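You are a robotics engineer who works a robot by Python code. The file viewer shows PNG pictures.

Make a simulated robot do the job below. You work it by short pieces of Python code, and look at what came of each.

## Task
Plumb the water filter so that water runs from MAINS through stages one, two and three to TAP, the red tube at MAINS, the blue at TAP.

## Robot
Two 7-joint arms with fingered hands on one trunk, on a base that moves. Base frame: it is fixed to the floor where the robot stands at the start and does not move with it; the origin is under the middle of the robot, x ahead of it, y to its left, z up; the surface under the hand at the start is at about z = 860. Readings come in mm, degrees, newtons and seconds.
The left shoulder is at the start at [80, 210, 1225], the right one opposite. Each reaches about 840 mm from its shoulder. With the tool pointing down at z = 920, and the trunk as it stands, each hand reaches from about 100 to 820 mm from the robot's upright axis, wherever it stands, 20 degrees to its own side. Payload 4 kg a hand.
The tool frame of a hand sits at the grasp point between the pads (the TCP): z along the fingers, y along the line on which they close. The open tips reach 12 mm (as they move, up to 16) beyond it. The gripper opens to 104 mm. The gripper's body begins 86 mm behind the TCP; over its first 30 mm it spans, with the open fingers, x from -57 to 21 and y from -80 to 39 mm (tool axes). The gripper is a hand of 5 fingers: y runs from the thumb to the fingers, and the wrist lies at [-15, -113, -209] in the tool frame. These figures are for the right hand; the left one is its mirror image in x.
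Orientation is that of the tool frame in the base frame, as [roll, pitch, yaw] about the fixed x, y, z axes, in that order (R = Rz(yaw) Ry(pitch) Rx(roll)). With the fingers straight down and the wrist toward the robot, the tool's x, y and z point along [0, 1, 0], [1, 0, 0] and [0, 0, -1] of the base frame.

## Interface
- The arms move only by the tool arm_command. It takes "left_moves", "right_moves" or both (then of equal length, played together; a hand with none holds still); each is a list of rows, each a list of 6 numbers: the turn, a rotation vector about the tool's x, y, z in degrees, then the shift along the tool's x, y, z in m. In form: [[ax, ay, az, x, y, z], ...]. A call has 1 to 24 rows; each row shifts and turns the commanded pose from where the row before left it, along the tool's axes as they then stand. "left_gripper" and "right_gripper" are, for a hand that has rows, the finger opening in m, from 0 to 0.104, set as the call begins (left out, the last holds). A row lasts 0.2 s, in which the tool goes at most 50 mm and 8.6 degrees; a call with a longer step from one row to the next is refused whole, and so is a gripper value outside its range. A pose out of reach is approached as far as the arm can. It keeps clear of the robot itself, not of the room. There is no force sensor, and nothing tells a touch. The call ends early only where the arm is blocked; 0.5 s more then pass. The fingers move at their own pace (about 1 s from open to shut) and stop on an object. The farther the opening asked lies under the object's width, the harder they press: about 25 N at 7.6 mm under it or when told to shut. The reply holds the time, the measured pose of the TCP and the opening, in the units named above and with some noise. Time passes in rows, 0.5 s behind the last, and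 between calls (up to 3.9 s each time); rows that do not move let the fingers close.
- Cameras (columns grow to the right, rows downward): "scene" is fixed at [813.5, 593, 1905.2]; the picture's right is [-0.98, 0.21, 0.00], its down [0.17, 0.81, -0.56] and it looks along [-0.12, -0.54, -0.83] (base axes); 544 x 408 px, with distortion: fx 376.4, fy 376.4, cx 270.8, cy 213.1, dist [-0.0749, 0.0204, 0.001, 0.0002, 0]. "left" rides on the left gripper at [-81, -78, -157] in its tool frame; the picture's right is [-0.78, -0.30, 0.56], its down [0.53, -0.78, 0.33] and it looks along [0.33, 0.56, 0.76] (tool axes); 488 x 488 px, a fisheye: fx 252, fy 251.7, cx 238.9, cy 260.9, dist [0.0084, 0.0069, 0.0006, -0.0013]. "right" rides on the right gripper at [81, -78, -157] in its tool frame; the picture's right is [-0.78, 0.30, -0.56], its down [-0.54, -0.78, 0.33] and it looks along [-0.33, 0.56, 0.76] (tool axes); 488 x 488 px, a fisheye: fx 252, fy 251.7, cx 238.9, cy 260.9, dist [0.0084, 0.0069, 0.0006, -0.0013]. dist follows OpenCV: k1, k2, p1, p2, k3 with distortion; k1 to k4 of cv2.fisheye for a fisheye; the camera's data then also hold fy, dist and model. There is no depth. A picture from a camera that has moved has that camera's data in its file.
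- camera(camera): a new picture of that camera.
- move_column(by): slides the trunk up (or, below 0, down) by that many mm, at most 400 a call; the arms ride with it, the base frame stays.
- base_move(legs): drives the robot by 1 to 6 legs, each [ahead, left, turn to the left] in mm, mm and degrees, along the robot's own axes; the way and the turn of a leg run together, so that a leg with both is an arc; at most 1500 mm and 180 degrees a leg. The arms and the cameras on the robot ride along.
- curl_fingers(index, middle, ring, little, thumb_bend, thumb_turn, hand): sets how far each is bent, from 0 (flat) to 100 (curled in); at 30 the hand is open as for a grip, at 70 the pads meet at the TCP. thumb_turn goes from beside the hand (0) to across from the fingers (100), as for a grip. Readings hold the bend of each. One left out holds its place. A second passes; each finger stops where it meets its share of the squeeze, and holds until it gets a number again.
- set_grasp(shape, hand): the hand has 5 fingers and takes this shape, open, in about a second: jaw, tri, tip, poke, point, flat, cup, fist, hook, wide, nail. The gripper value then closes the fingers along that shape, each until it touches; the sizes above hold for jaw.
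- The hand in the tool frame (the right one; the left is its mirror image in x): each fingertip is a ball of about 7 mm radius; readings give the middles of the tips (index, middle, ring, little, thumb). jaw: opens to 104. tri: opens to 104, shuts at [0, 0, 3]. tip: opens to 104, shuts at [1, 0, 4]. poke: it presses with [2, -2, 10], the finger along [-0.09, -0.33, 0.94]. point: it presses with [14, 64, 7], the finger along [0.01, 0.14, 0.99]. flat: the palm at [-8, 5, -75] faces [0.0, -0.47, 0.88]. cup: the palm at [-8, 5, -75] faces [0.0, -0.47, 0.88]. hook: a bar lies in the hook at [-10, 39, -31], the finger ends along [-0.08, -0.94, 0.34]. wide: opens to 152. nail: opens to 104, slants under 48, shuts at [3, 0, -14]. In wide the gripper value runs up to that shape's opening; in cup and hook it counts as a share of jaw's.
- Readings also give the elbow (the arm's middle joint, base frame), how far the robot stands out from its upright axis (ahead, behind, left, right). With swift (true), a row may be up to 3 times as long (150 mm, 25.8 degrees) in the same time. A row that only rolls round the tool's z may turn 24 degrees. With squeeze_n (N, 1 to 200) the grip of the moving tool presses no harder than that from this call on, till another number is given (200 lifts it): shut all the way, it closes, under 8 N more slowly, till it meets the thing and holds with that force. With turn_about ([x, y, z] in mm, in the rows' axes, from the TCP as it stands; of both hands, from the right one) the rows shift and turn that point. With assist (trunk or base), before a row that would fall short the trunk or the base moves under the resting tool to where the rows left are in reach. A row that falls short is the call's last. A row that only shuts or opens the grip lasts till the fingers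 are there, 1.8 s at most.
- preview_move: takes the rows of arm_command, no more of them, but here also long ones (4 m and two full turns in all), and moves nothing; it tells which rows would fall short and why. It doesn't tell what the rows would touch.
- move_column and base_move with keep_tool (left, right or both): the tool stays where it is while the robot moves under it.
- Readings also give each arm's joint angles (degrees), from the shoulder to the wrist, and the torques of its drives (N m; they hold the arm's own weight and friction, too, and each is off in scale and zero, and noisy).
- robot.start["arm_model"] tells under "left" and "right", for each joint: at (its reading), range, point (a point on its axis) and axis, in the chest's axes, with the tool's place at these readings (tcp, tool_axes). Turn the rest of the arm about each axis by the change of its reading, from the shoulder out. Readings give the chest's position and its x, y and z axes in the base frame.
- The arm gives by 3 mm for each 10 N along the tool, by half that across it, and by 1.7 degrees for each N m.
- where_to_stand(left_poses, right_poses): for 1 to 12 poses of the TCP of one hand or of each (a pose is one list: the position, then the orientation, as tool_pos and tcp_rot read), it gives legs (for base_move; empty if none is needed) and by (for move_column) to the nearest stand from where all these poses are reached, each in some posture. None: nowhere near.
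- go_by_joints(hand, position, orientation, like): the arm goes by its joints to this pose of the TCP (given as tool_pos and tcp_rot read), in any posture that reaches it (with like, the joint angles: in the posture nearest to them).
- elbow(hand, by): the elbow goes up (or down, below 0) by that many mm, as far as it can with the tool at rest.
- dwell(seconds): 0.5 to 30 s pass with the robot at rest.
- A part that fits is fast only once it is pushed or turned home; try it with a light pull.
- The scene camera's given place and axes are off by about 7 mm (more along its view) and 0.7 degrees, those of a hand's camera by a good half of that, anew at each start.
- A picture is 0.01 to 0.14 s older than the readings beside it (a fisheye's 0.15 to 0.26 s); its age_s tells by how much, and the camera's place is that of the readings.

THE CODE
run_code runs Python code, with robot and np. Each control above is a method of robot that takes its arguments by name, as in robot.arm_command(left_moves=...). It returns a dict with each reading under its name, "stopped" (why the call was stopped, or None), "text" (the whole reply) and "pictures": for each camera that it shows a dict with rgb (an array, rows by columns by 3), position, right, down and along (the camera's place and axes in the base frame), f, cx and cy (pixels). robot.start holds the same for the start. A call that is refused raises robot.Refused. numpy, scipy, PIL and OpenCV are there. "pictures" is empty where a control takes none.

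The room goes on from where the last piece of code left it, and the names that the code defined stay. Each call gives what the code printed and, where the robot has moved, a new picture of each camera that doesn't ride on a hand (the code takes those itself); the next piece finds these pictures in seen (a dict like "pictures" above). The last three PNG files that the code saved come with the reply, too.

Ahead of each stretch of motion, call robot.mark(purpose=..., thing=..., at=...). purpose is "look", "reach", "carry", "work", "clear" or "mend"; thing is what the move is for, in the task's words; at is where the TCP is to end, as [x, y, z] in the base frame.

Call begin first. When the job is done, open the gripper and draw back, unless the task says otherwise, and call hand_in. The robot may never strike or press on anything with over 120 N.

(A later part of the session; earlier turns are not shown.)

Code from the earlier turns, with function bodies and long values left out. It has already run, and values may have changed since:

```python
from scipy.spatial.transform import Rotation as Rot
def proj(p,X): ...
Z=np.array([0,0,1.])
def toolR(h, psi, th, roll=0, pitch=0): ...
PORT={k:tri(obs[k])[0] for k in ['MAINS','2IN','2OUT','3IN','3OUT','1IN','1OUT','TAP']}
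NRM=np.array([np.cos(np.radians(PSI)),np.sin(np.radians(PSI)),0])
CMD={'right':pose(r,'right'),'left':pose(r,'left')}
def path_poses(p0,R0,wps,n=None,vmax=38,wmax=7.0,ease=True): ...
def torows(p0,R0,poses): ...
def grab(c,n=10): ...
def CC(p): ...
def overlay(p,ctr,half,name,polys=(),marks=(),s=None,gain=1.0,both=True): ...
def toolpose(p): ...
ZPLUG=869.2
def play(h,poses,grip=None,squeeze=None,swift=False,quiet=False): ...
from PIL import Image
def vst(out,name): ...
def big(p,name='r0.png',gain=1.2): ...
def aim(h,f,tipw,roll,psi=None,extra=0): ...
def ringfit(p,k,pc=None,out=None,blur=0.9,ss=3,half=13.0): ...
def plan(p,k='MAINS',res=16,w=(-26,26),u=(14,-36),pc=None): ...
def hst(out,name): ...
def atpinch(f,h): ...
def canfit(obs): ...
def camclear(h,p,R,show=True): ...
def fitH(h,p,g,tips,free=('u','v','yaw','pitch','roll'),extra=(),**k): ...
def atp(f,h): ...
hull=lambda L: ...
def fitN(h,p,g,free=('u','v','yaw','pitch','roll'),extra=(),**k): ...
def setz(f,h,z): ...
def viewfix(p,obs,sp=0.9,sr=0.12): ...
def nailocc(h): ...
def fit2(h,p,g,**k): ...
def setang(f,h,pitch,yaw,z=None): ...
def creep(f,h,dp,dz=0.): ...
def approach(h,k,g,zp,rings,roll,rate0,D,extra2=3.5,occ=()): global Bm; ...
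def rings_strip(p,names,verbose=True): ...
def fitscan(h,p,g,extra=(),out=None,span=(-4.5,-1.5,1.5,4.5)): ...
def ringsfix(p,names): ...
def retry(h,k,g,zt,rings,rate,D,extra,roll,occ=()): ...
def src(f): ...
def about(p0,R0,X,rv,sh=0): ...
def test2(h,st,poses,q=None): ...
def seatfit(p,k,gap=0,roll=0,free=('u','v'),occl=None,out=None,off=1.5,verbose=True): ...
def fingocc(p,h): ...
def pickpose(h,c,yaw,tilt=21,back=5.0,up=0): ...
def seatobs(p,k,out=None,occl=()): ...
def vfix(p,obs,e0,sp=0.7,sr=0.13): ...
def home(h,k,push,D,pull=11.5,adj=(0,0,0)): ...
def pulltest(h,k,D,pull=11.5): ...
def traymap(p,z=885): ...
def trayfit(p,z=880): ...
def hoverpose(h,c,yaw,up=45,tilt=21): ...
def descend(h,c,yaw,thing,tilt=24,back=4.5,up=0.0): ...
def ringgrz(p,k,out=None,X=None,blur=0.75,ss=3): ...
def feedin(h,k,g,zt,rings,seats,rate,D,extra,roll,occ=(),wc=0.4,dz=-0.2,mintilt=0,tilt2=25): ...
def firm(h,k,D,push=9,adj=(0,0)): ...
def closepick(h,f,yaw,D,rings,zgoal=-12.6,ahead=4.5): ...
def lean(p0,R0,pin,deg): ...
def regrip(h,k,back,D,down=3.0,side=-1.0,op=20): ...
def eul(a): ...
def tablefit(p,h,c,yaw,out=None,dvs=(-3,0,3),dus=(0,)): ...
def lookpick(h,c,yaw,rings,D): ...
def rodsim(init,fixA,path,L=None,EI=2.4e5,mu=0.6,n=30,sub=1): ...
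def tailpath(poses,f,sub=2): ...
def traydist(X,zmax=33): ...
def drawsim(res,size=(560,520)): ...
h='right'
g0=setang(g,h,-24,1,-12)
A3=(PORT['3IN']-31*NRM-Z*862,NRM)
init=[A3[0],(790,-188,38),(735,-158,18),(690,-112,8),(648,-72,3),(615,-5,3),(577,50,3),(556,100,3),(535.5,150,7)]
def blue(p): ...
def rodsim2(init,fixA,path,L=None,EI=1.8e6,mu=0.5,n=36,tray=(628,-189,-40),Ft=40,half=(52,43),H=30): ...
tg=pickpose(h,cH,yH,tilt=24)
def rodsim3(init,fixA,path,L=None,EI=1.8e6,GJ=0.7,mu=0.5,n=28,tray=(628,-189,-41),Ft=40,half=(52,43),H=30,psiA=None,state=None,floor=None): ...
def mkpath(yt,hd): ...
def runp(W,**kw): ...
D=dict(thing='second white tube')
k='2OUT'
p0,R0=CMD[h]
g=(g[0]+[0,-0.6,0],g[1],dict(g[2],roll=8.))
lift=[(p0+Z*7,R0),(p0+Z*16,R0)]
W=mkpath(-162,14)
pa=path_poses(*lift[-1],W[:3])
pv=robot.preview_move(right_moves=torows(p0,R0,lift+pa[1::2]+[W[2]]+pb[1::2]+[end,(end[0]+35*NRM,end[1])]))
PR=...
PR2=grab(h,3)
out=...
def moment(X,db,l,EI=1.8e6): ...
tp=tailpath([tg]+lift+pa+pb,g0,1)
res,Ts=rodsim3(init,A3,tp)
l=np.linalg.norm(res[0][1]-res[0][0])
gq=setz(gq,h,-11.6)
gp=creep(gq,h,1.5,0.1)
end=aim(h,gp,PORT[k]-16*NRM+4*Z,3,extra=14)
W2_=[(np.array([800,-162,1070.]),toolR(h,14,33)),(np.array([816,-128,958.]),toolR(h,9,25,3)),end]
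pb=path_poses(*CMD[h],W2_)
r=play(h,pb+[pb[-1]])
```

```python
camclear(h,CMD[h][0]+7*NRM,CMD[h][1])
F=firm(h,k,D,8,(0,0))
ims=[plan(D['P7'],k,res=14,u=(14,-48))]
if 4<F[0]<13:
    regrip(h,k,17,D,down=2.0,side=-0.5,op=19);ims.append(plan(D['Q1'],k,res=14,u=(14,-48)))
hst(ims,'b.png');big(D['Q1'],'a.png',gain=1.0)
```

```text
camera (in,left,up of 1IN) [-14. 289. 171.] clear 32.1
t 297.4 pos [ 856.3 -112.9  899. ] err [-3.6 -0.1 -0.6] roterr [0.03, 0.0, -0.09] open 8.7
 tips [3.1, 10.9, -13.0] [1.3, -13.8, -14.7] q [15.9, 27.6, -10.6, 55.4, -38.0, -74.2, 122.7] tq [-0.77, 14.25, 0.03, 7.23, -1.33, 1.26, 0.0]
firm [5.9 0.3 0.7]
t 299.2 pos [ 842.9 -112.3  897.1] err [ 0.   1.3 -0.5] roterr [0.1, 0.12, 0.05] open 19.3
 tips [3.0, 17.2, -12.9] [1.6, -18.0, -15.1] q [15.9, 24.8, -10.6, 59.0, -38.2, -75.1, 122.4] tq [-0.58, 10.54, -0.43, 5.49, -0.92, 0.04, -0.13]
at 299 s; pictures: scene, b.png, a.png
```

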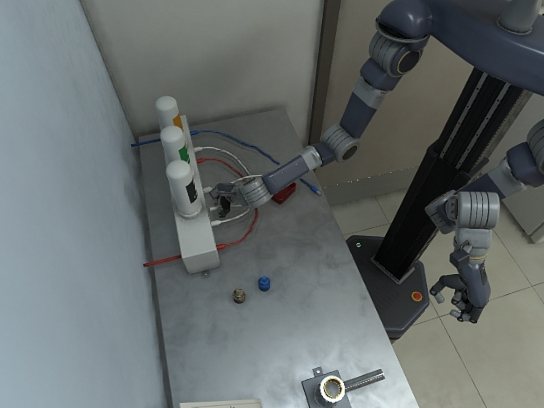

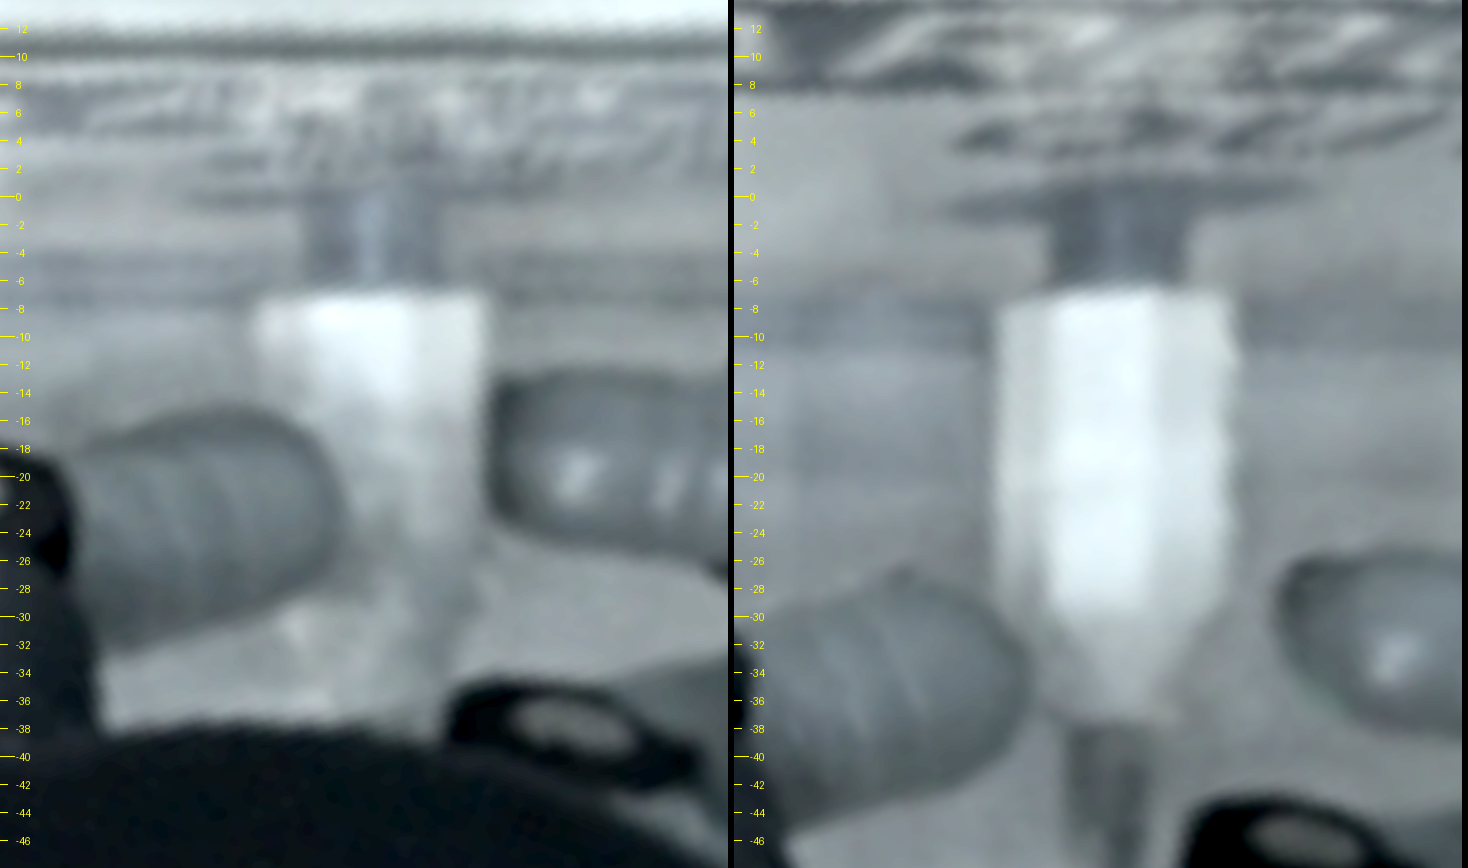

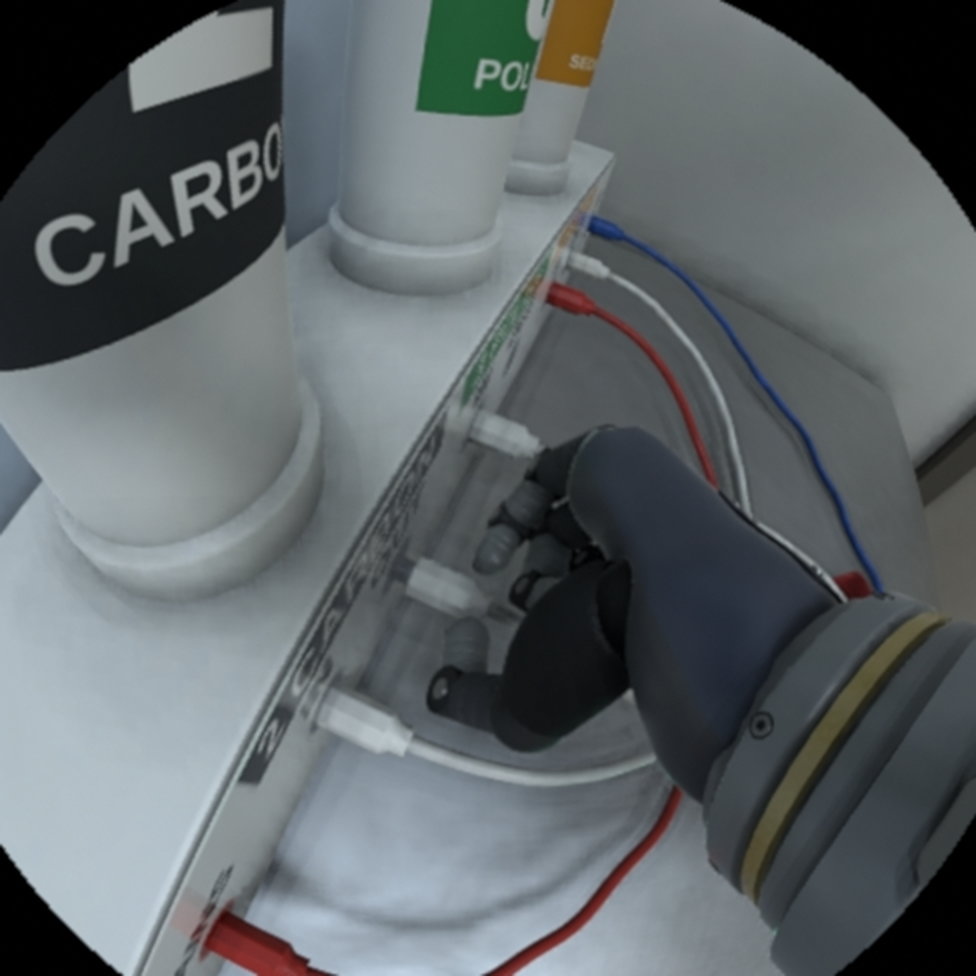

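```python
F=home(h,k,16,D,adj=(-2,1.3,-1))
pulltest(h,k,D,pull=float(np.clip(F[0]*0.5+5.5,10,16)))
hst([plan(D[q],k,res=14,u=(14,-48)) for q in ('Q2','Q3')],'b.png')
```

```text
t 301.6 pos [ 851.2 -110.5  895.1] err [-5.5  0.7 -1.5] roterr [0.08, 0.31, -0.25] open 9.0
 tips [4.1, 9.7, -14.4] [1.7, -12.8, -16.7] q [16.9, 27.3, -12.9, 55.2, -37.0, -74.8, 123.7] tq [-0.85, 15.95, -0.89, 7.84, -1.49, 2.34, 0.07]
push [10.9  1.3 -0. ]
t 302.7 pos [ 847.9 -112.1  895.4] err [ 2.1 -0.1 -1.2] roterr [0.09, 0.21, -0.05] open 7.3
 tips [4.1, 9.7, -14.4] [3.6, -12.0, -15.9] q [17.0, 25.7, -12.9, 57.7, -37.3, -75.2, 123.3] tq [-0.81, 8.94, -0.68, 6.15, -0.73, -0.33, -0.17]
pull [-3.4  1.1  2.2]
at 303 s; pictures: scene, b.png
```

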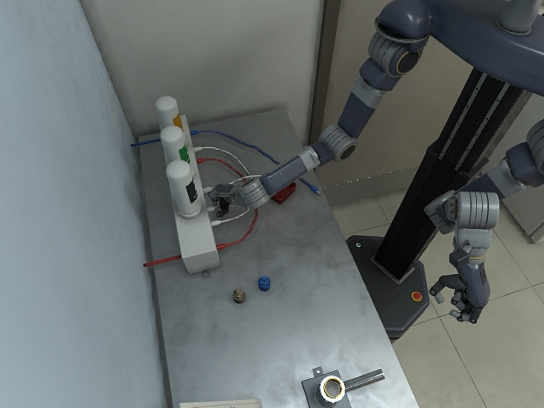

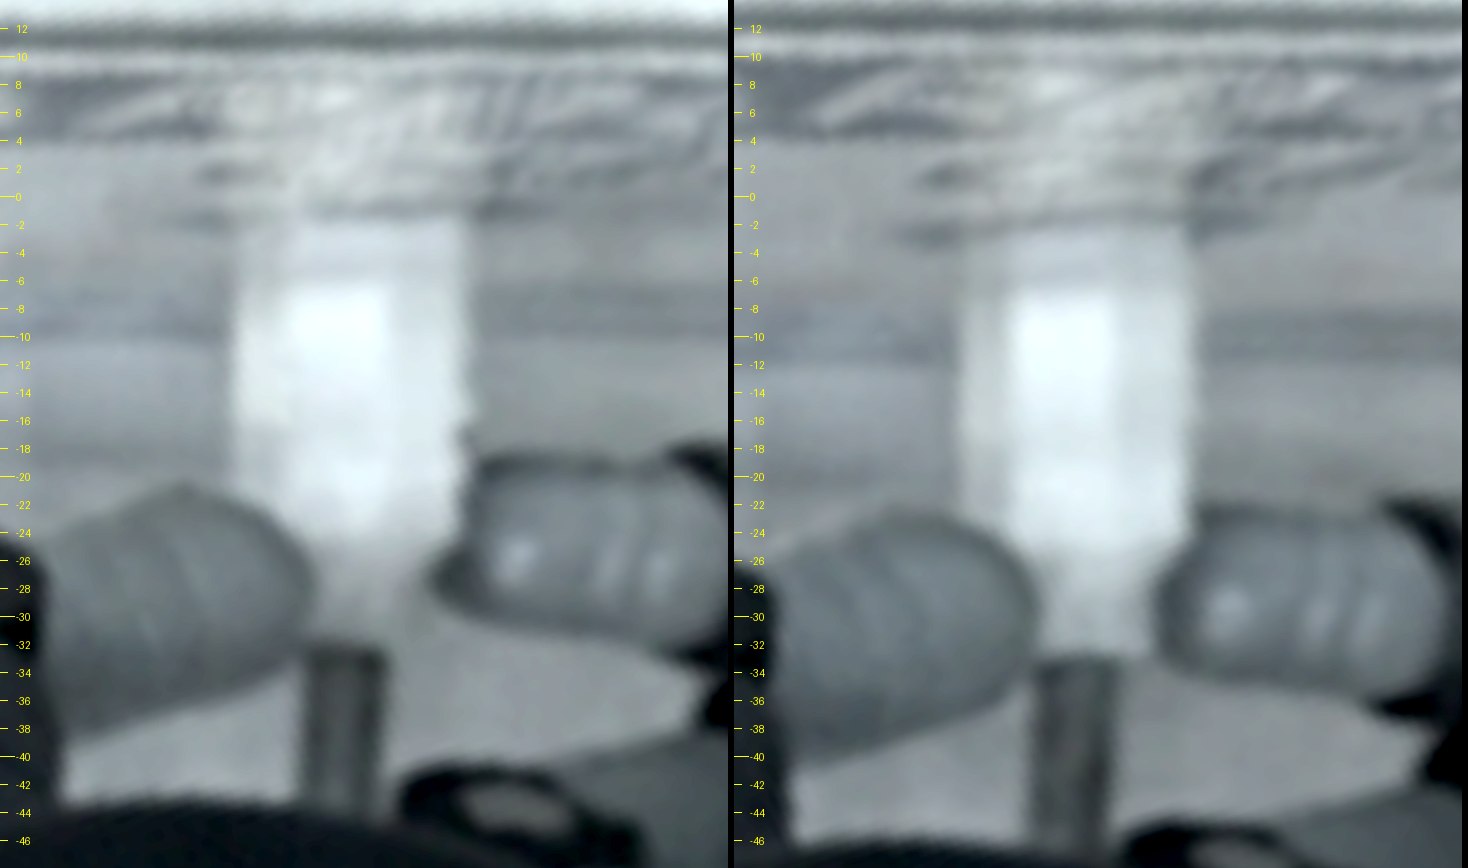

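```python
k='3OUT';cB=np.array([498,-147,ZPLUG]);yB=117
tg=pickpose(h,cB,yB,tilt=26);g0=setang(g,h,-22,1,-12);gp0=setang(g,h,-14,0,-11.7);end=aim(h,gp0,PORT[k]-16*NRM+2*Z,3,extra=9)
AT=(PORT['TAP']-31*NRM-Z*862,NRM)
initB=[AT[0],(814.5,-467.5,41),(761,-449,26),(710,-414,12),(659,-379,6),(615,-317,3),(571,-262,3),(535,-212,3),(507,-165,7)]
PB={'a':[(np.array([520,-200,965.]),toolR(h,108,38)),(np.array([610,-250,1040.]),toolR(h,72,44)),(np.array([750,-255,1010.]),toolR(h,25,36)),end],
    'b':[(np.array([520,-185,950.]),toolR(h,110,34)),(np.array([640,-215,1000.]),toolR(h,70,38)),(np.array([770,-235,975.]),toolR(h,25,32)),end]}
ims=[]
for nm,W in PB.items():
    pp=[tg,(tg[0]+Z*16,tg[1])]+path_poses(tg[0]+Z*16,tg[1],W)+[(end[0]+NRM*15,end[1]),(end[0]+NRM*32,end[1])]
    tp=tailpath(pp,g0,2);res,Ts=rodsim3(initB,AT,tp);l=np.linalg.norm(res[0][1]-res[0][0])
    print(nm,len(pp),Ts[-1].round(),[traydist(X,36) for X in res[::2]]);print([tuple(int(v/100) for v in moment(X,d,l)) for X,(p,d) in list(zip(res,tp))[::3]])
    ims.append(drawsim(res[::2]+res[-1:],size=(640,520))[:,200:])
hst(ims,'a.png')
p0,R0=CMD[h];hov=hoverpose(h,cB,yB,tilt=26)
rel_=[(p0+NRM*2.5,R0),(p0+NRM*2.5,R0),(p0+NRM*1+Z*8,R0)]
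up=(p0+np.array([-25,0,50]),Rot.from_rotvec(Z*np.radians(6)).as_matrix()@R0);over=(np.array([650,-135,965.]),toolR(h,62,25))
pp=path_poses(*rel_[-1],[up,over,hov]);print(len(pp),[p.round().tolist() for p,R in pp[-8:]])
for nm in PB:
    pv=robot.preview_move(right_moves=torows(p0,R0,rel_+pp[1::2]+[hov,tg]+PB[nm]+[(end[0]+NRM*32,end[1])]));print(pv['text'][:300])
```

```text
a 25 [0. 0. 0.] [34, 35, 39, 59, 86, 101, 113, 124, 132, 137, 139, 138, 136, 133, 129, 124, 115, 108, 96, 74, 64, 68, 70, 74, 80]
[(0, -26), (63, -14), (102, -2), (135, 18), (155, 23), (167, 26), (172, 28), (165, 34), (162, 36), (157, 35), (152, 29), (149, 15), (149, 1), (133, -7), (109, -31), (99, -32), (99, -18)]
b 24 [0. 0. 0.] [34, 35, 38, 58, 79, 92, 101, 107, 109, 113, 111, 111, 108, 104, 100, 91, 86, 78, 65, 64, 68, 70, 74, 80]
[(0, -26), (64, -13), (108, -1), (139, 19), (151, 30), (157, 43), (155, 52), (149, 56), (146, 50), (144, 38), (142, 20), (140, 0), (136, -13), (115, -27), (99, -36), (99, -23)]
19 [[601.0, -141.0, 959.0], [581.0, -143.0, 954.0], [561.0, -146.0, 946.0], [542.0, -148.0, 937.0], [523.0, -150.0, 927.0], [505.0, -152.0, 916.0], [492.0, -154.0, 907.0], [486.0, -154.0, 903.0]]
every row is in reach
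right fingertips at the last pose, as now bent (base frame): [[871.0, -254.0, 910.0], [841.0, -246.0, 947.0], [823.0, -246.0, 947.0], [810.0, -245.0, 947.0], [869.0, -232.0, 912.0]]
every row is in reach
right fingertips at the last pose, as now bent (base frame): [[871.0, -254.0, 910.0], [841.0, -246.0, 947.0], [823.0, -246.0, 947.0], [810.0, -245.0, 947.0], [869.0, -232.0, 912.0]]
at 303 s; pictures: scene, a.png
```

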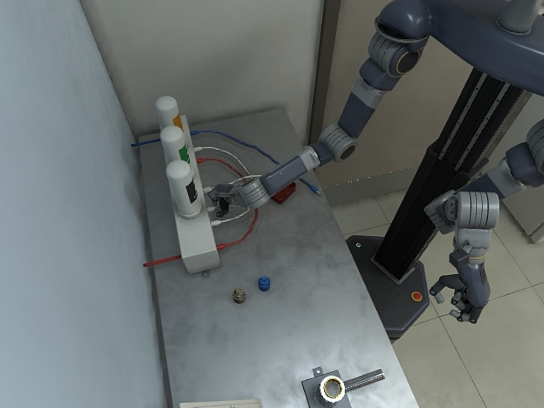

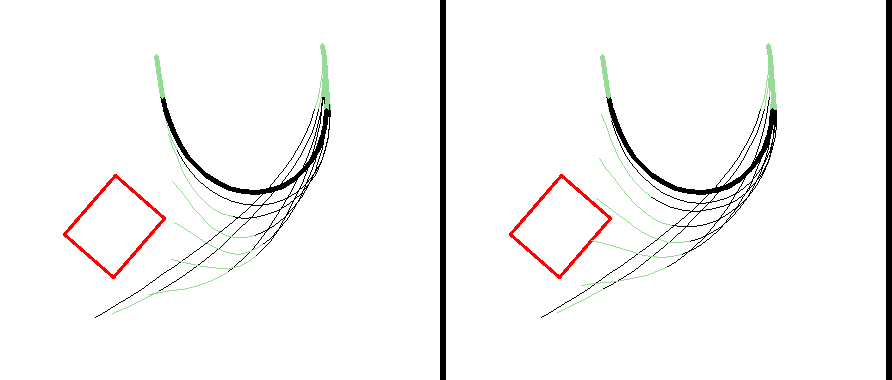

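```python
hov=hoverpose(h,cB,yB,tilt=22)
pp=path_poses(*rel_[-1],[up,over,hov])
robot.mark(purpose='reach',thing='blue tube: its left plug',at=hov[0].round().tolist())
r=play(h,rel_+pp+[pp[-1]],grip=22);print(r['right_elbow'],r['chest position'])
H2=grab(h,6);print(toolpose(H2)[0]-CMD[h][0])
out=[];cH,yH=tablefit(H2,h,cB,yB,out,dvs=(-4.5,-1.5,1.5,4.5),dus=(-3,3))
big(H2,'a.png',gain=1.1);Image.fromarray(out[0]).save('b.png')
S0=grab('scene',8);print(trayfit(S0))
```

```text
t 307.6 pos [ 485.3 -154.1  902.1] err [-1.2  0.9 -0.7] roterr [0.09, 0.05, -0.2] open 21.4
 tips [3.1, 17.6, -13.3] [2.7, -19.1, -15.2] q [-5.7, -49.2, 35.3, 106.9, 75.2, -49.5, -47.0] tq [-0.03, -5.06, 1.14, 5.68, 0.5, 0.17, -0.07]
[145.7, -288.4, 1197.3] [171.4, -16.4, 1379.7]
[-1.   1.8  1. ]
 table fit [ 502.7 -148.2  869.2] yaw 120.4 cost 7.5
(array([ 629.1, -181.5]), 104, 121, 51.1)
at 308 s; pictures: scene, a.png, b.png
```

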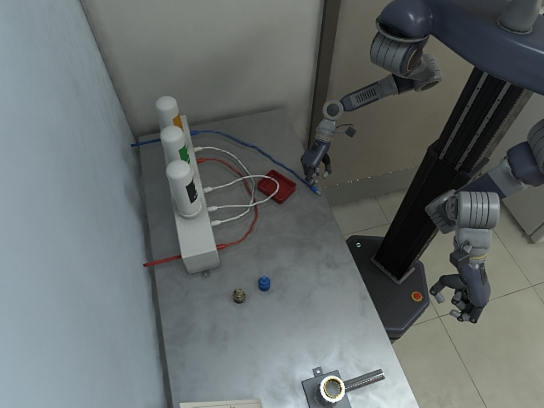

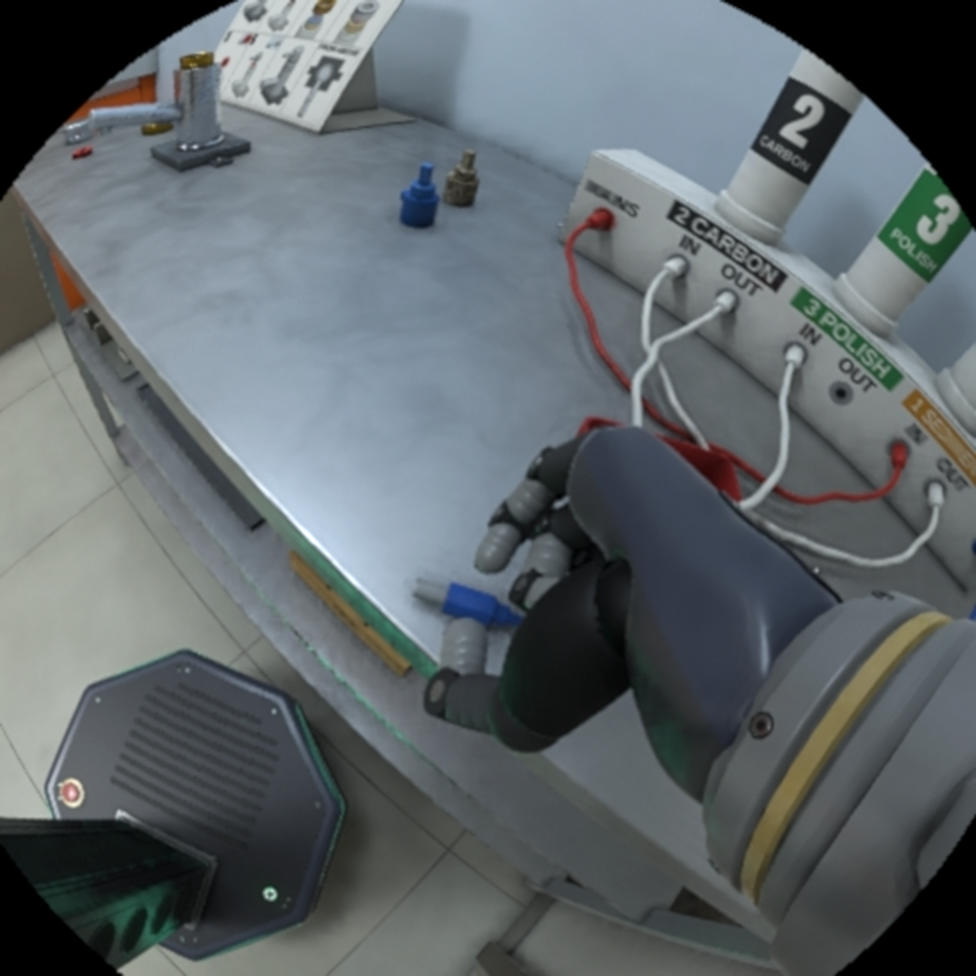

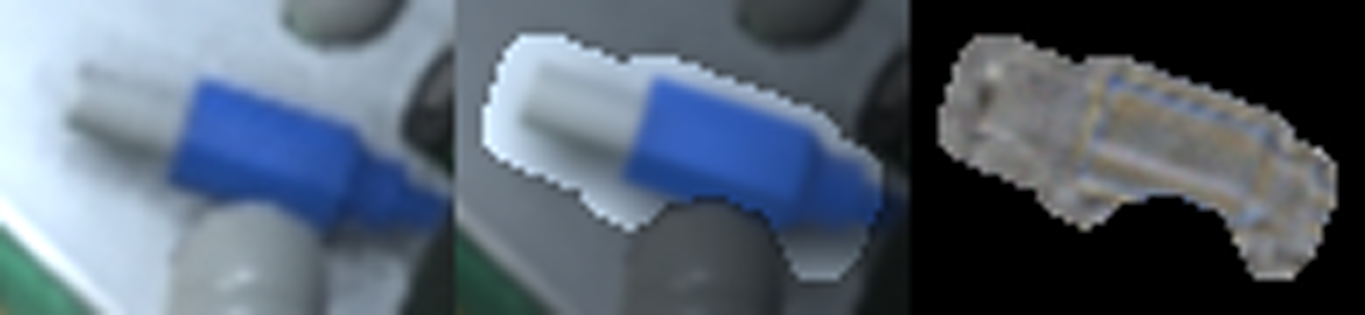

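```python
RG=('3OUT',)
ob=[(q,ringfit(H2,q),0.3) for q in RG];viewfix(H2,ob,sp=1.0,sr=0.15)
t,R=toolpose(H2);print(t-CMD[h][0]);cB,yB=tablefit(H2,h,cH,yH,dvs=(0,))
CMD[h]=(t+0.3*Z*(CMD[h][0]-t)[2],CMD[h][1]);D=dict(thing='blue tube')
descend(h,cB,yB,'blue tube: its left plug',tilt=23)
f,y2=lookpick(h,cB,yB,RG,D)
if abs(atpinch(f,h)[1])<4 and abs(f[2]['yaw'])<6:
    g,zt=closepick(h,f,y2,D,RG)
    vst([D['o1'][0],D['o2'][0]],'b.png')
```

```text
ring 3OUT px [0.02, 0.16] mm (in,left,up) [-0.11, -0.22, -0.17] view [0.92, -0.2, -0.34]
 view e [0.03, 0.07, 0.06, 0.0, -0.01, 0.01] res 0.1
[-1.   1.9  1. ]
 table fit [ 502.8 -148.1  869.2] yaw 120.7 cost 8.9
t 309.2 pos [ 504.7 -149.3  856.7] err [ 0.4 -0.7 -1.2] roterr [-0.09, 0.16, -0.28] open 21.4
 tips [3.1, 17.6, -13.3] [2.7, -19.1, -15.2] q [-11.7, -41.0, 38.1, 95.0, 76.2, -50.7, -52.9] tq [-0.14, -3.99, 1.16, 5.07, 0.68, 0.07, -0.21]
 ring 3OUT px [0.35, 0.97] mm (in,left,up) [-0.51, -1.48, -0.66] view [0.94, -0.2, -0.27]
 view e [0.11, 0.45, 0.2, 0.02, -0.05, 0.11] res 0.3
tool-cmd [ 0.1 -0.7 -0.4]
 table fit [ 502.3 -149.   869.2] yaw 121.6 cost 13.6
plug [ 502.3 -149.   869.2] 121.62597029247357 in tool [  5.8  -1.6 -10.2] pinch [  2.6  -1.5 -11.6] yaw 1.0 pitch -23.1
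down 0.9 back 0.6 side -0.8
t 310.9 pos [ 504.1 -150.4  856.6] err [ 0.2 -0.9 -0.3] roterr [-0.09, 0.16, -0.41] open 10.9
 tips [3.6, 12.4, -14.2] [2.6, -13.3, -16.7] q [-11.9, -41.1, 38.3, 94.8, 76.5, -51.1, -53.4] tq [-0.57, -3.95, 1.57, 5.06, 0.57, 0.01, -0.1]
force [-0.4 -0.3  0.6]
 ring 3OUT px [-0.52, 0.47] mm (in,left,up) [-0.31, 0.14, -1.21] view [0.94, -0.2, -0.27]
 view e [0.09, -0.03, 0.36, -0.01, -0.09, -0.0] res 0.2
tool-cmd [-0.3  0.3 -0.7]
 fit {'u': (-0.02, 0.04), 'v': (-0.01, 0.05), 'yaw': (1.32, 0.18), 'roll': (-13.7, 0.5)} rms 3.20 it 5 c [  6.7  -1.4 -10.9]
 fit {'u': (-0.04, 0.04), 'v': (-0.07, 0.05), 'yaw': (1.28, 0.18), 'roll': (31.4, 0.5)} rms 3.20 it 5 c [  6.7  -1.4 -10.9]
 fit {'u': (-0.0, 0.04), 'v': (-0.01, 0.05), 'yaw': (1.31, 0.18), 'roll': (-13.75, 0.49)} rms 3.20 it 5 c [  7.   -1.7 -11.4]
 fit {'u': (0.09, 0.06), 'v': (0.18, 0.09), 'yaw': (-0.75, 0.29), 'roll': (22.62, 0.99)} rms 4.81 it 5 c [  6.9  -2.2 -11.2]
 fit {'u': (-0.06, 0.04), 'v': (-0.08, 0.05), 'yaw': (1.19, 0.17), 'roll': (31.57, 0.49)} rms 3.18 it 5 c [  6.5  -1.1 -10.4]
zt -13.0 c [  6.8  -1.6 -11.2] pinch [  2.6  -1.5 -13. ] yaw 1.2
at 311 s; pictures: scene, b.png
```

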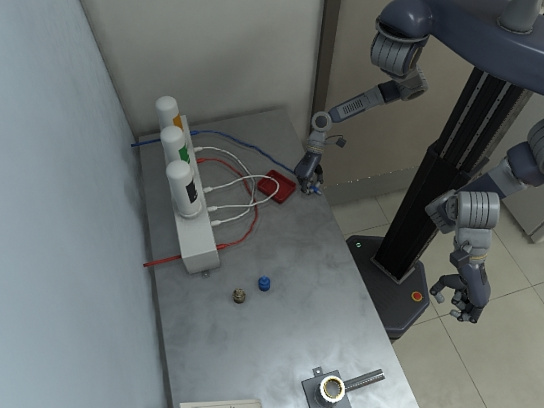

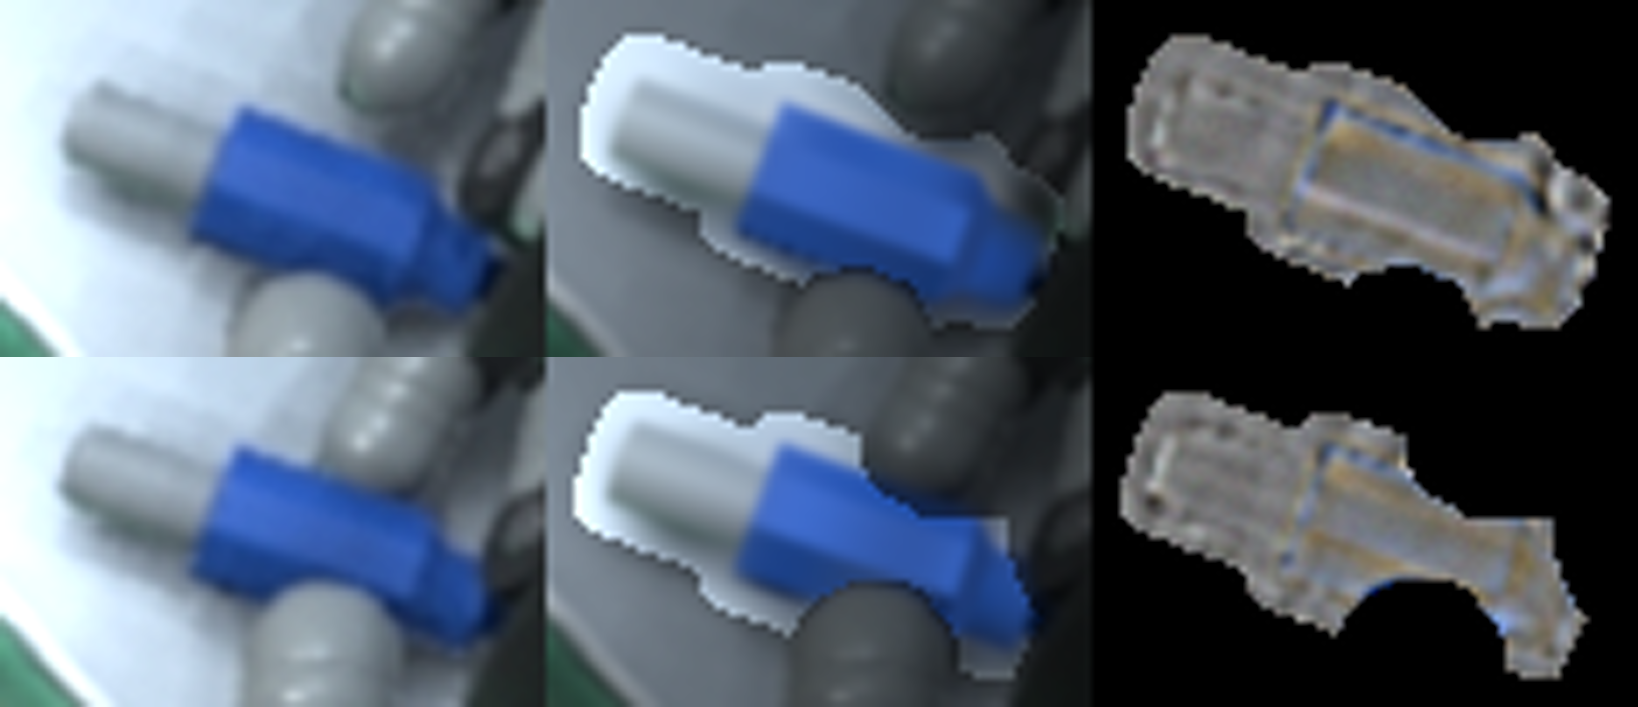

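```python
k='3OUT';CMD[h]=(CMD[h][0]+0.6*D['bias'],CMD[h][1]);p0,R0=CMD[h]
g=setz(g,h,-12.4);gp=creep(g,h,10,0.6)
end=aim(h,gp,PORT[k]-16*NRM+2*Z,3,extra=9);print(end[0],'tilt',np.degrees(np.arcsin(end[1][:,2]@NRM)))
lift=[(p0+Z*7,R0),(p0+Z*16,R0)]
W=[(np.array([522,-188,950.]),toolR(h,112,35)),(np.array([640,-225,995.]),toolR(h,70,42)),(np.array([770,-250,970.]),toolR(h,26,34)),end]
pp=path_poses(*lift[-1],W);print(len(pp),[p.round().tolist() for p,R in pp[-6:]])
pv=robot.preview_move(right_moves=torows(p0,R0,lift+pp[1::2]+[end,(end[0]+35*NRM,end[1])]));print(pv['text'][:100])
if 'every row' in pv['text'] and len(pp)<=21:
    robot.mark(purpose='carry',thing='blue tube: its left plug over the tray to 3 OUT',at=end[0].round().tolist())
    r=play(h,lift+pp+[pp[-1]])
    if not r['stopped'] and r['right_opening']>7:
        ok=feedin(h,k,gp,-12.3,['3OUT'],['1IN'],0.7,D,3,3,wc=0.35,mintilt=14);print(ok)
        vst(D['out'],'a.png');hst([plan(D[q],k,res=10,u=(14,-56)) for q in ('P2','P3','P4') if q in D],'b.png')
```

```text
[ 839.3 -247.1  896.1] tilt 22.151222873766383
21 [[765.0, -250.0, 972.0], [784.0, -250.0, 963.0], [802.0, -250.0, 945.0], [820.0, -249.0, 923.0], [833.0, -248.0, 905.0], [839.0, -247.0, 896.0]]
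every row is in reach
right fingertips at the last pose, as now bent (base frame): [[873.0, -258.0, 
t 316.1 pos [ 842.  -247.7  894.5] err [ 2.7 -0.6 -1.6] roterr [0.16, -0.14, -0.18] open 10.4
 tips [4.8, 11.8, -14.4] [2.6, -13.3, -16.7] q [6.6, 25.5, 35.4, 62.9, -48.4, -61.2, 97.3] tq [-0.42, 9.47, -2.23, 6.17, -0.73, 0.38, -0.05]
 scan [[-17.7, 4.7], [-14.7, 4.7], [-11.7, 5.0], [-8.7, 6.3]] pitch -15.7 yaw -0.3 at pinch [ 2.6  1.6 -5.2]
 z: table -12.3 fingers -13.2 scan -5.2 -> -12.4 pinch [  2.6  -1.7 -12.4]
 second look: dyaw 0.21 dpitch -0.3 pinch [  2.6  -1.7 -12.3]
  ring 3OUT (in,left) [-0.45, -0.7] misfit 0.11 [-29.  -2. 132.] cam out 28
  seat 1IN (in,left) [-0.76, -1.12] cost 46
 cmd-picture [-2.2  1.6  1.2]
 view e [0.18, 0.64, 0.01, 0.06, -0.06, 0.07] prior [-0.79, 0.55, 0.43]
  tip rel port (in,left,up) [-13.48, -1.24, -0.27] yaw -1.8 pitch 6.2
camera (in,left,up of 1IN) [  2. 150. 169.] clear 18.1
t 317.7 pos [ 855.7 -244.7  897.1] err [-1.6  1.6  0.6] roterr [-0.14, 0.05, 0.02] open 10.4
 tips [4.8, 11.8, -14.4] [2.6, -13.3, -16.7] q [9.1, 30.4, 34.5, 57.7, -50.3, -63.0, 93.6] tq [-0.87, 9.68, -2.19, 6.21, -0.79, 0.33, -0.05]
 fit {'u': (0.22, 0.06), 'v': (0.04, 0.04), 'yaw': (-0.42, 0.16)} rms 2.74 it 5 c [  6.9  -1.6 -11. ]
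 slip -0.2 [-0.5  0.5  0.7]
t 318.9 pos [ 861.6 -246.8  898.8] err [-2.1 -0.9 -0. ] roterr [-0.16, 0.17, -0.1] open 10.4
 tips [3.6, 11.3, -12.8] [2.5, -14.1, -16.3] q [7.9, 27.1, 34.6, 60.3, -49.6, -57.6, 98.6] tq [-0.92, 11.09, -2.76, 7.1, -0.77, 1.13, -0.03]
[2.7 0.2 1.3]
True
at 319 s; pictures: scene, a.png, b.png
```

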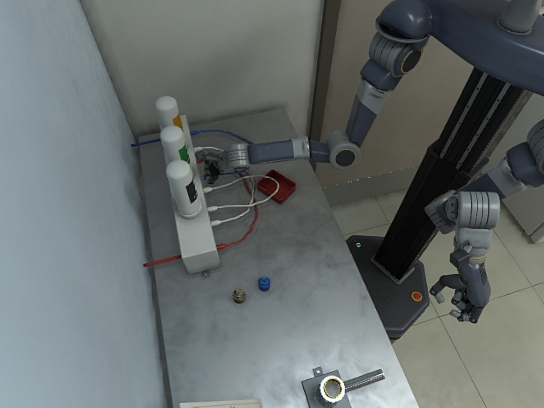

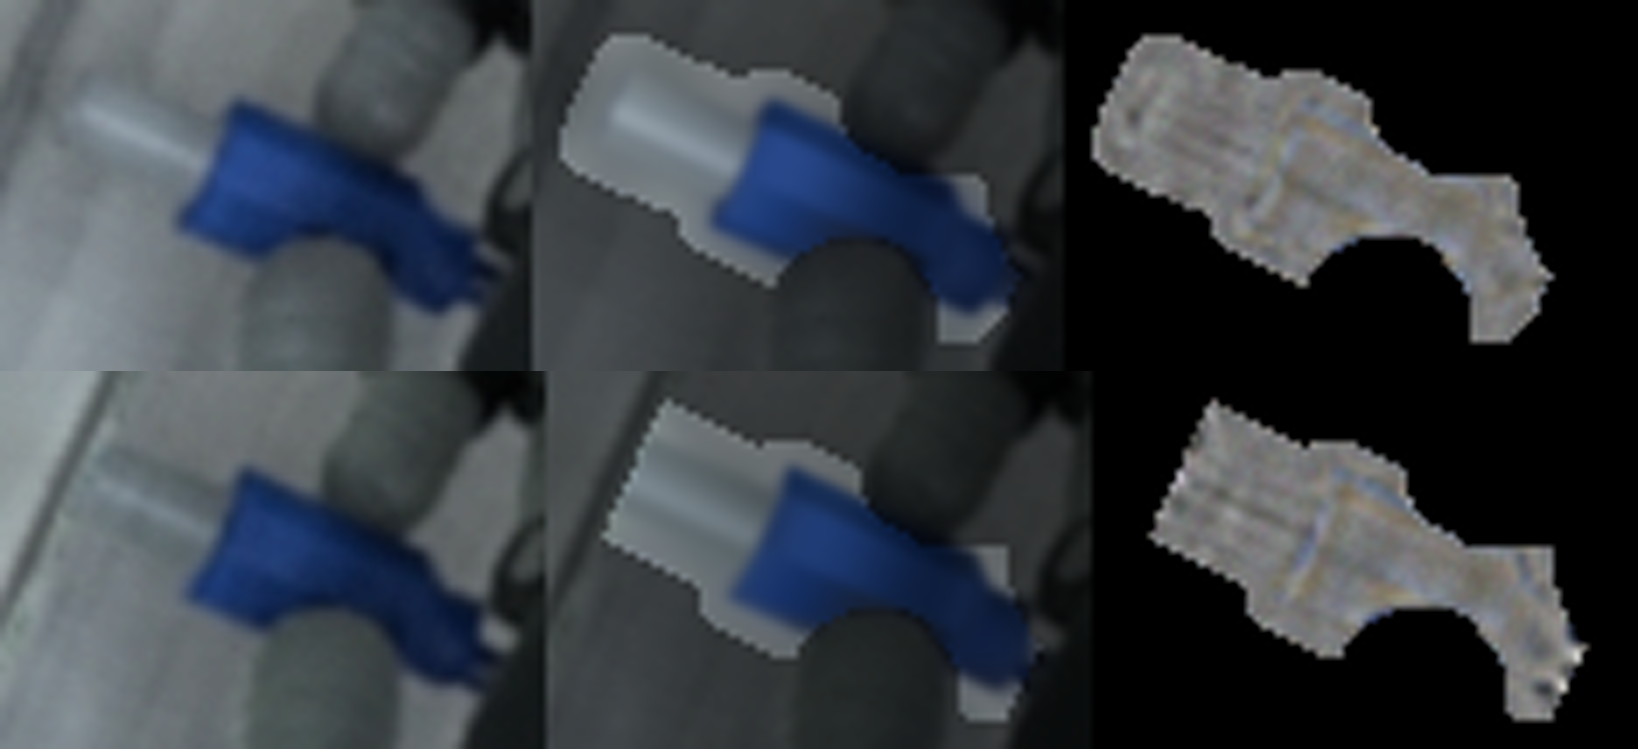

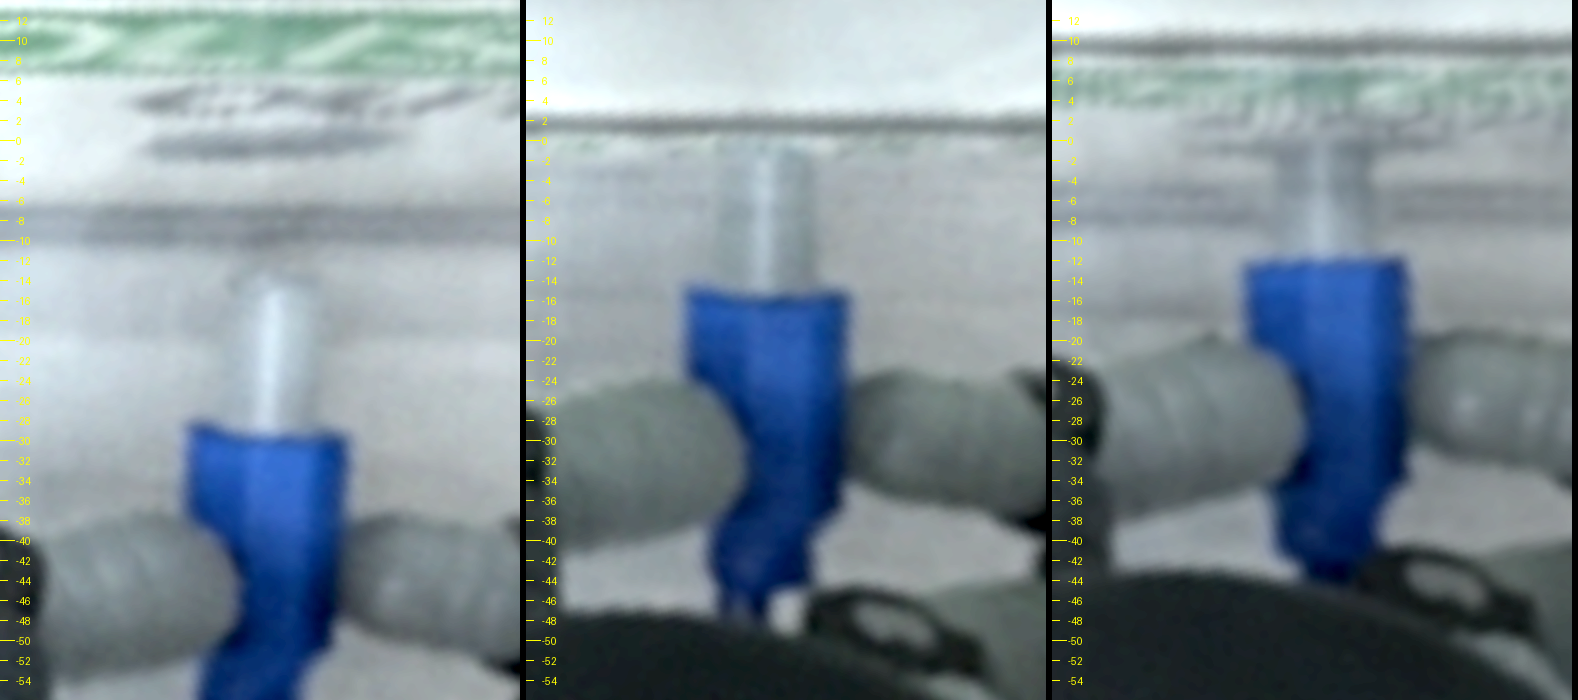

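```python
camclear(h,CMD[h][0]+7*NRM,CMD[h][1])
F=firm(h,k,D,9,(0.2,0))
ims=[plan(D['P7'],k,res=14,u=(14,-48))]
if 3.5<F[0]<13:
    regrip(h,k,18,D,down=2.5,side=-0.8,op=19);ims.append(plan(D['Q1'],k,res=14,u=(14,-48)))
hst(ims,'b.png');big(D['Q1'],'a.png',gain=1.0)
```

```text
camera (in,left,up of 1IN) [ -8. 150. 173.] clear 24.4
t 320.3 pos [ 866.5 -245.6  899.5] err [-6.2 -0.6  0.7] roterr [-0.26, 0.26, -0.15] open 8.2
 tips [2.7, 10.4, -13.3] [2.1, -14.0, -15.2] q [8.7, 28.6, 34.3, 58.3, -50.7, -57.3, 99.1] tq [-1.38, 13.05, -3.53, 7.21, -0.65, 2.1, 0.16]
firm [ 8.2 -0.5 -0.4]
t 322.2 pos [ 852.6 -244.9  896.7] err [-2.1  0.5  0.3] roterr [-0.25, 0.16, -0.05] open 19.5
 tips [2.2, 17.0, -13.0] [3.3, -17.1, -15.2] q [6.8, 25.2, 34.6, 62.4, -48.7, -58.1, 98.9] tq [-0.48, 9.33, -2.0, 6.37, -0.69, 0.27, -0.14]
at 322 s; pictures: scene, b.png, a.png
```

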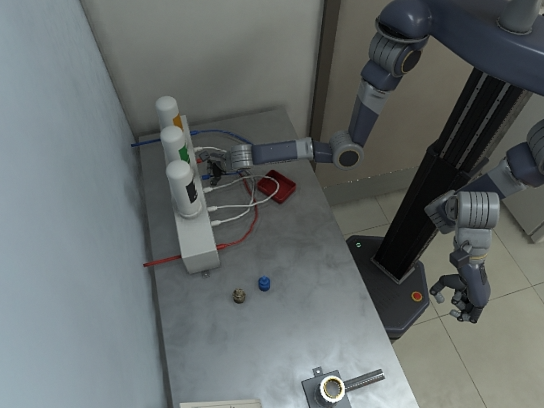

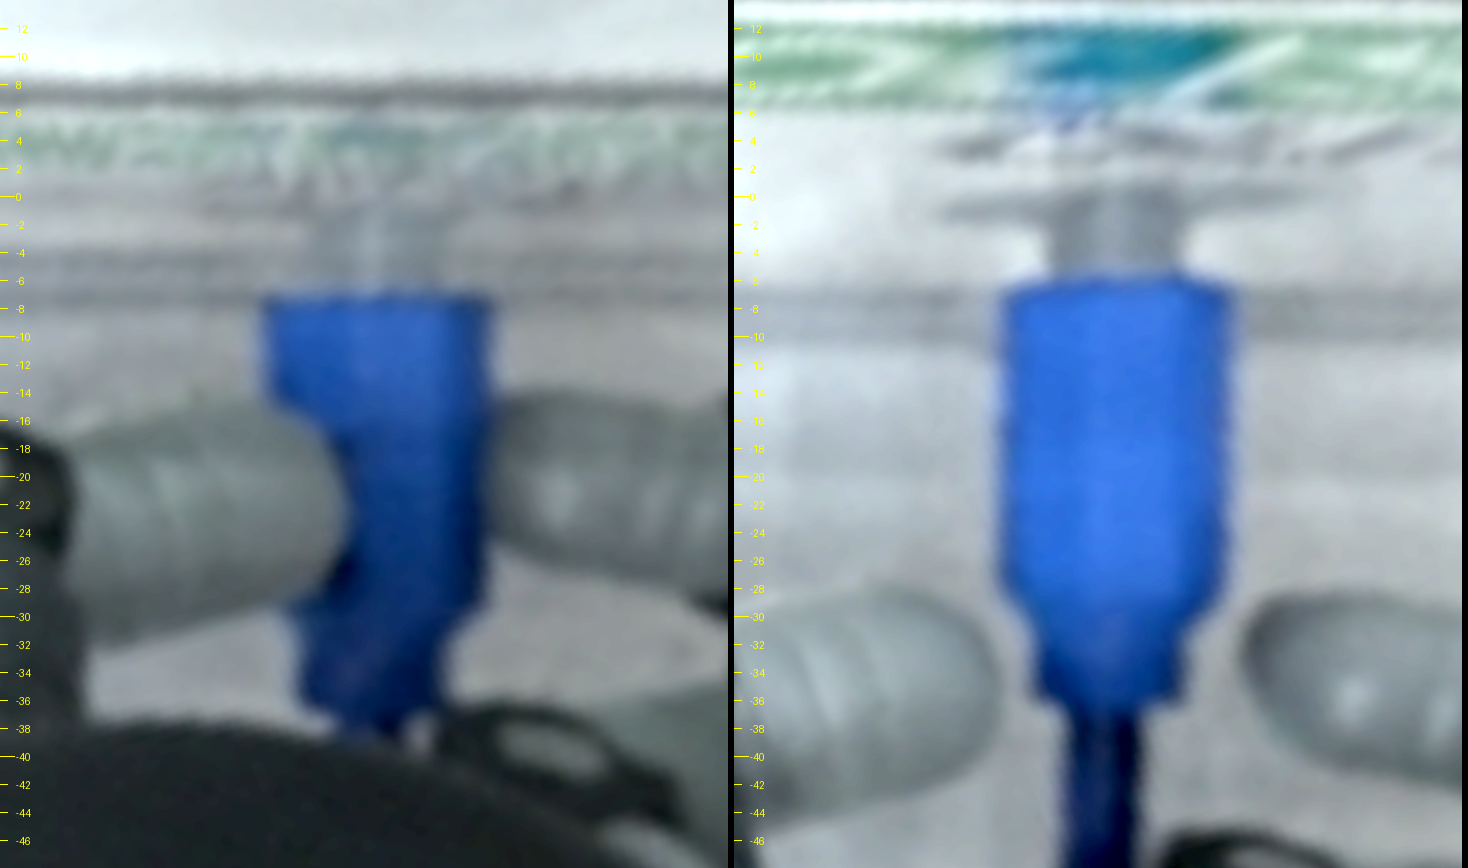

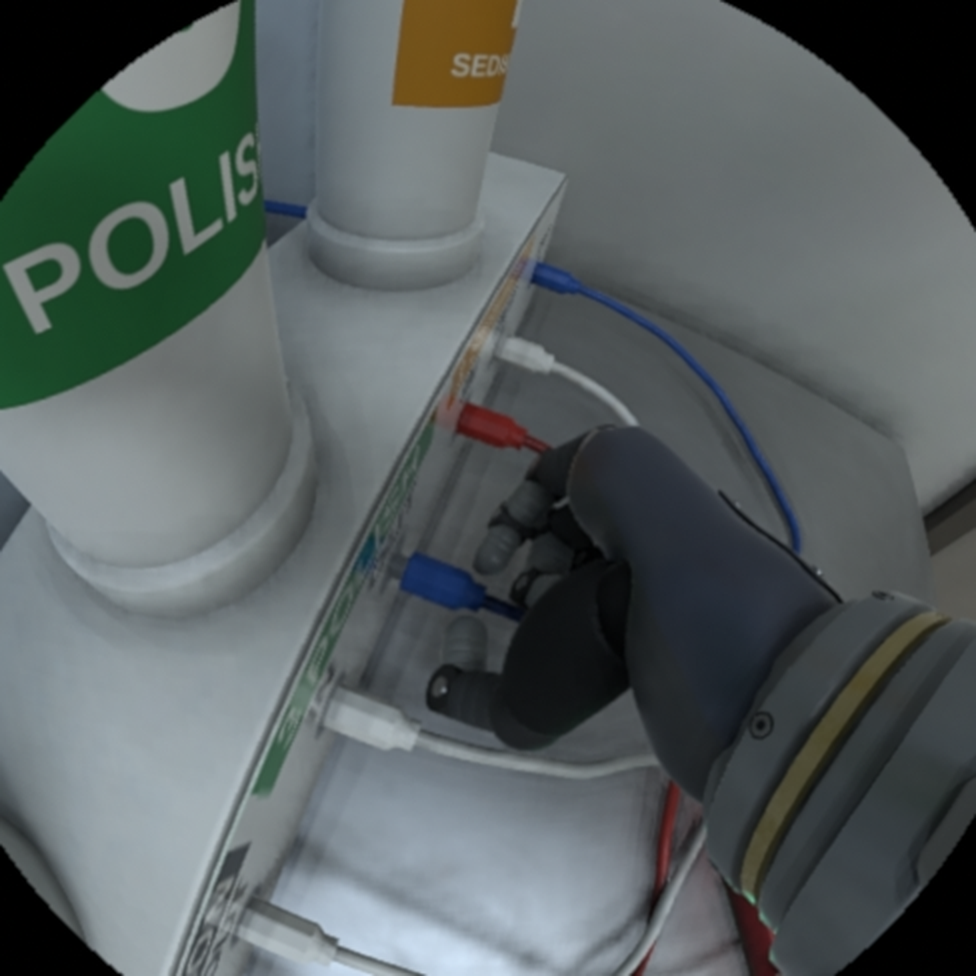

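```python
F=home(h,k,15.5,D,adj=(0,0.3,0))
pulltest(h,k,D,pull=float(np.clip(F[0]*0.5+6,10,17)))
hst([plan(D[q],k,res=14,u=(14,-48)) for q in ('Q2','Q3')],'b.png')
```

```text
t 324.9 pos [ 860.  -246.2  894. ] err [-10.1  -2.3  -2.4] roterr [-0.18, 0.57, -0.5] open 6.8
 tips [4.2, 8.7, -14.6] [0.7, -12.7, -16.7] q [8.3, 27.7, 34.3, 58.6, -50.6, -57.5, 99.8] tq [-2.75, 16.02, -4.78, 8.69, -0.32, 3.26, 0.08]
push [12.6  1.5  1.5]
t 326.0 pos [ 858.3 -245.9  893.9] err [ 0.5 -1.  -2.5] roterr [-0.26, 0.26, -0.15] open 4.8
 tips [2.6, 8.9, -13.3] [2.9, -11.7, -14.8] q [7.3, 26.0, 34.4, 61.3, -49.2, -57.9, 99.0] tq [-1.56, 8.86, -2.3, 6.82, -0.58, -0.07, -0.18]
pull [-3.5  2.6  3. ]
at 326 s; pictures: scene, b.png
```

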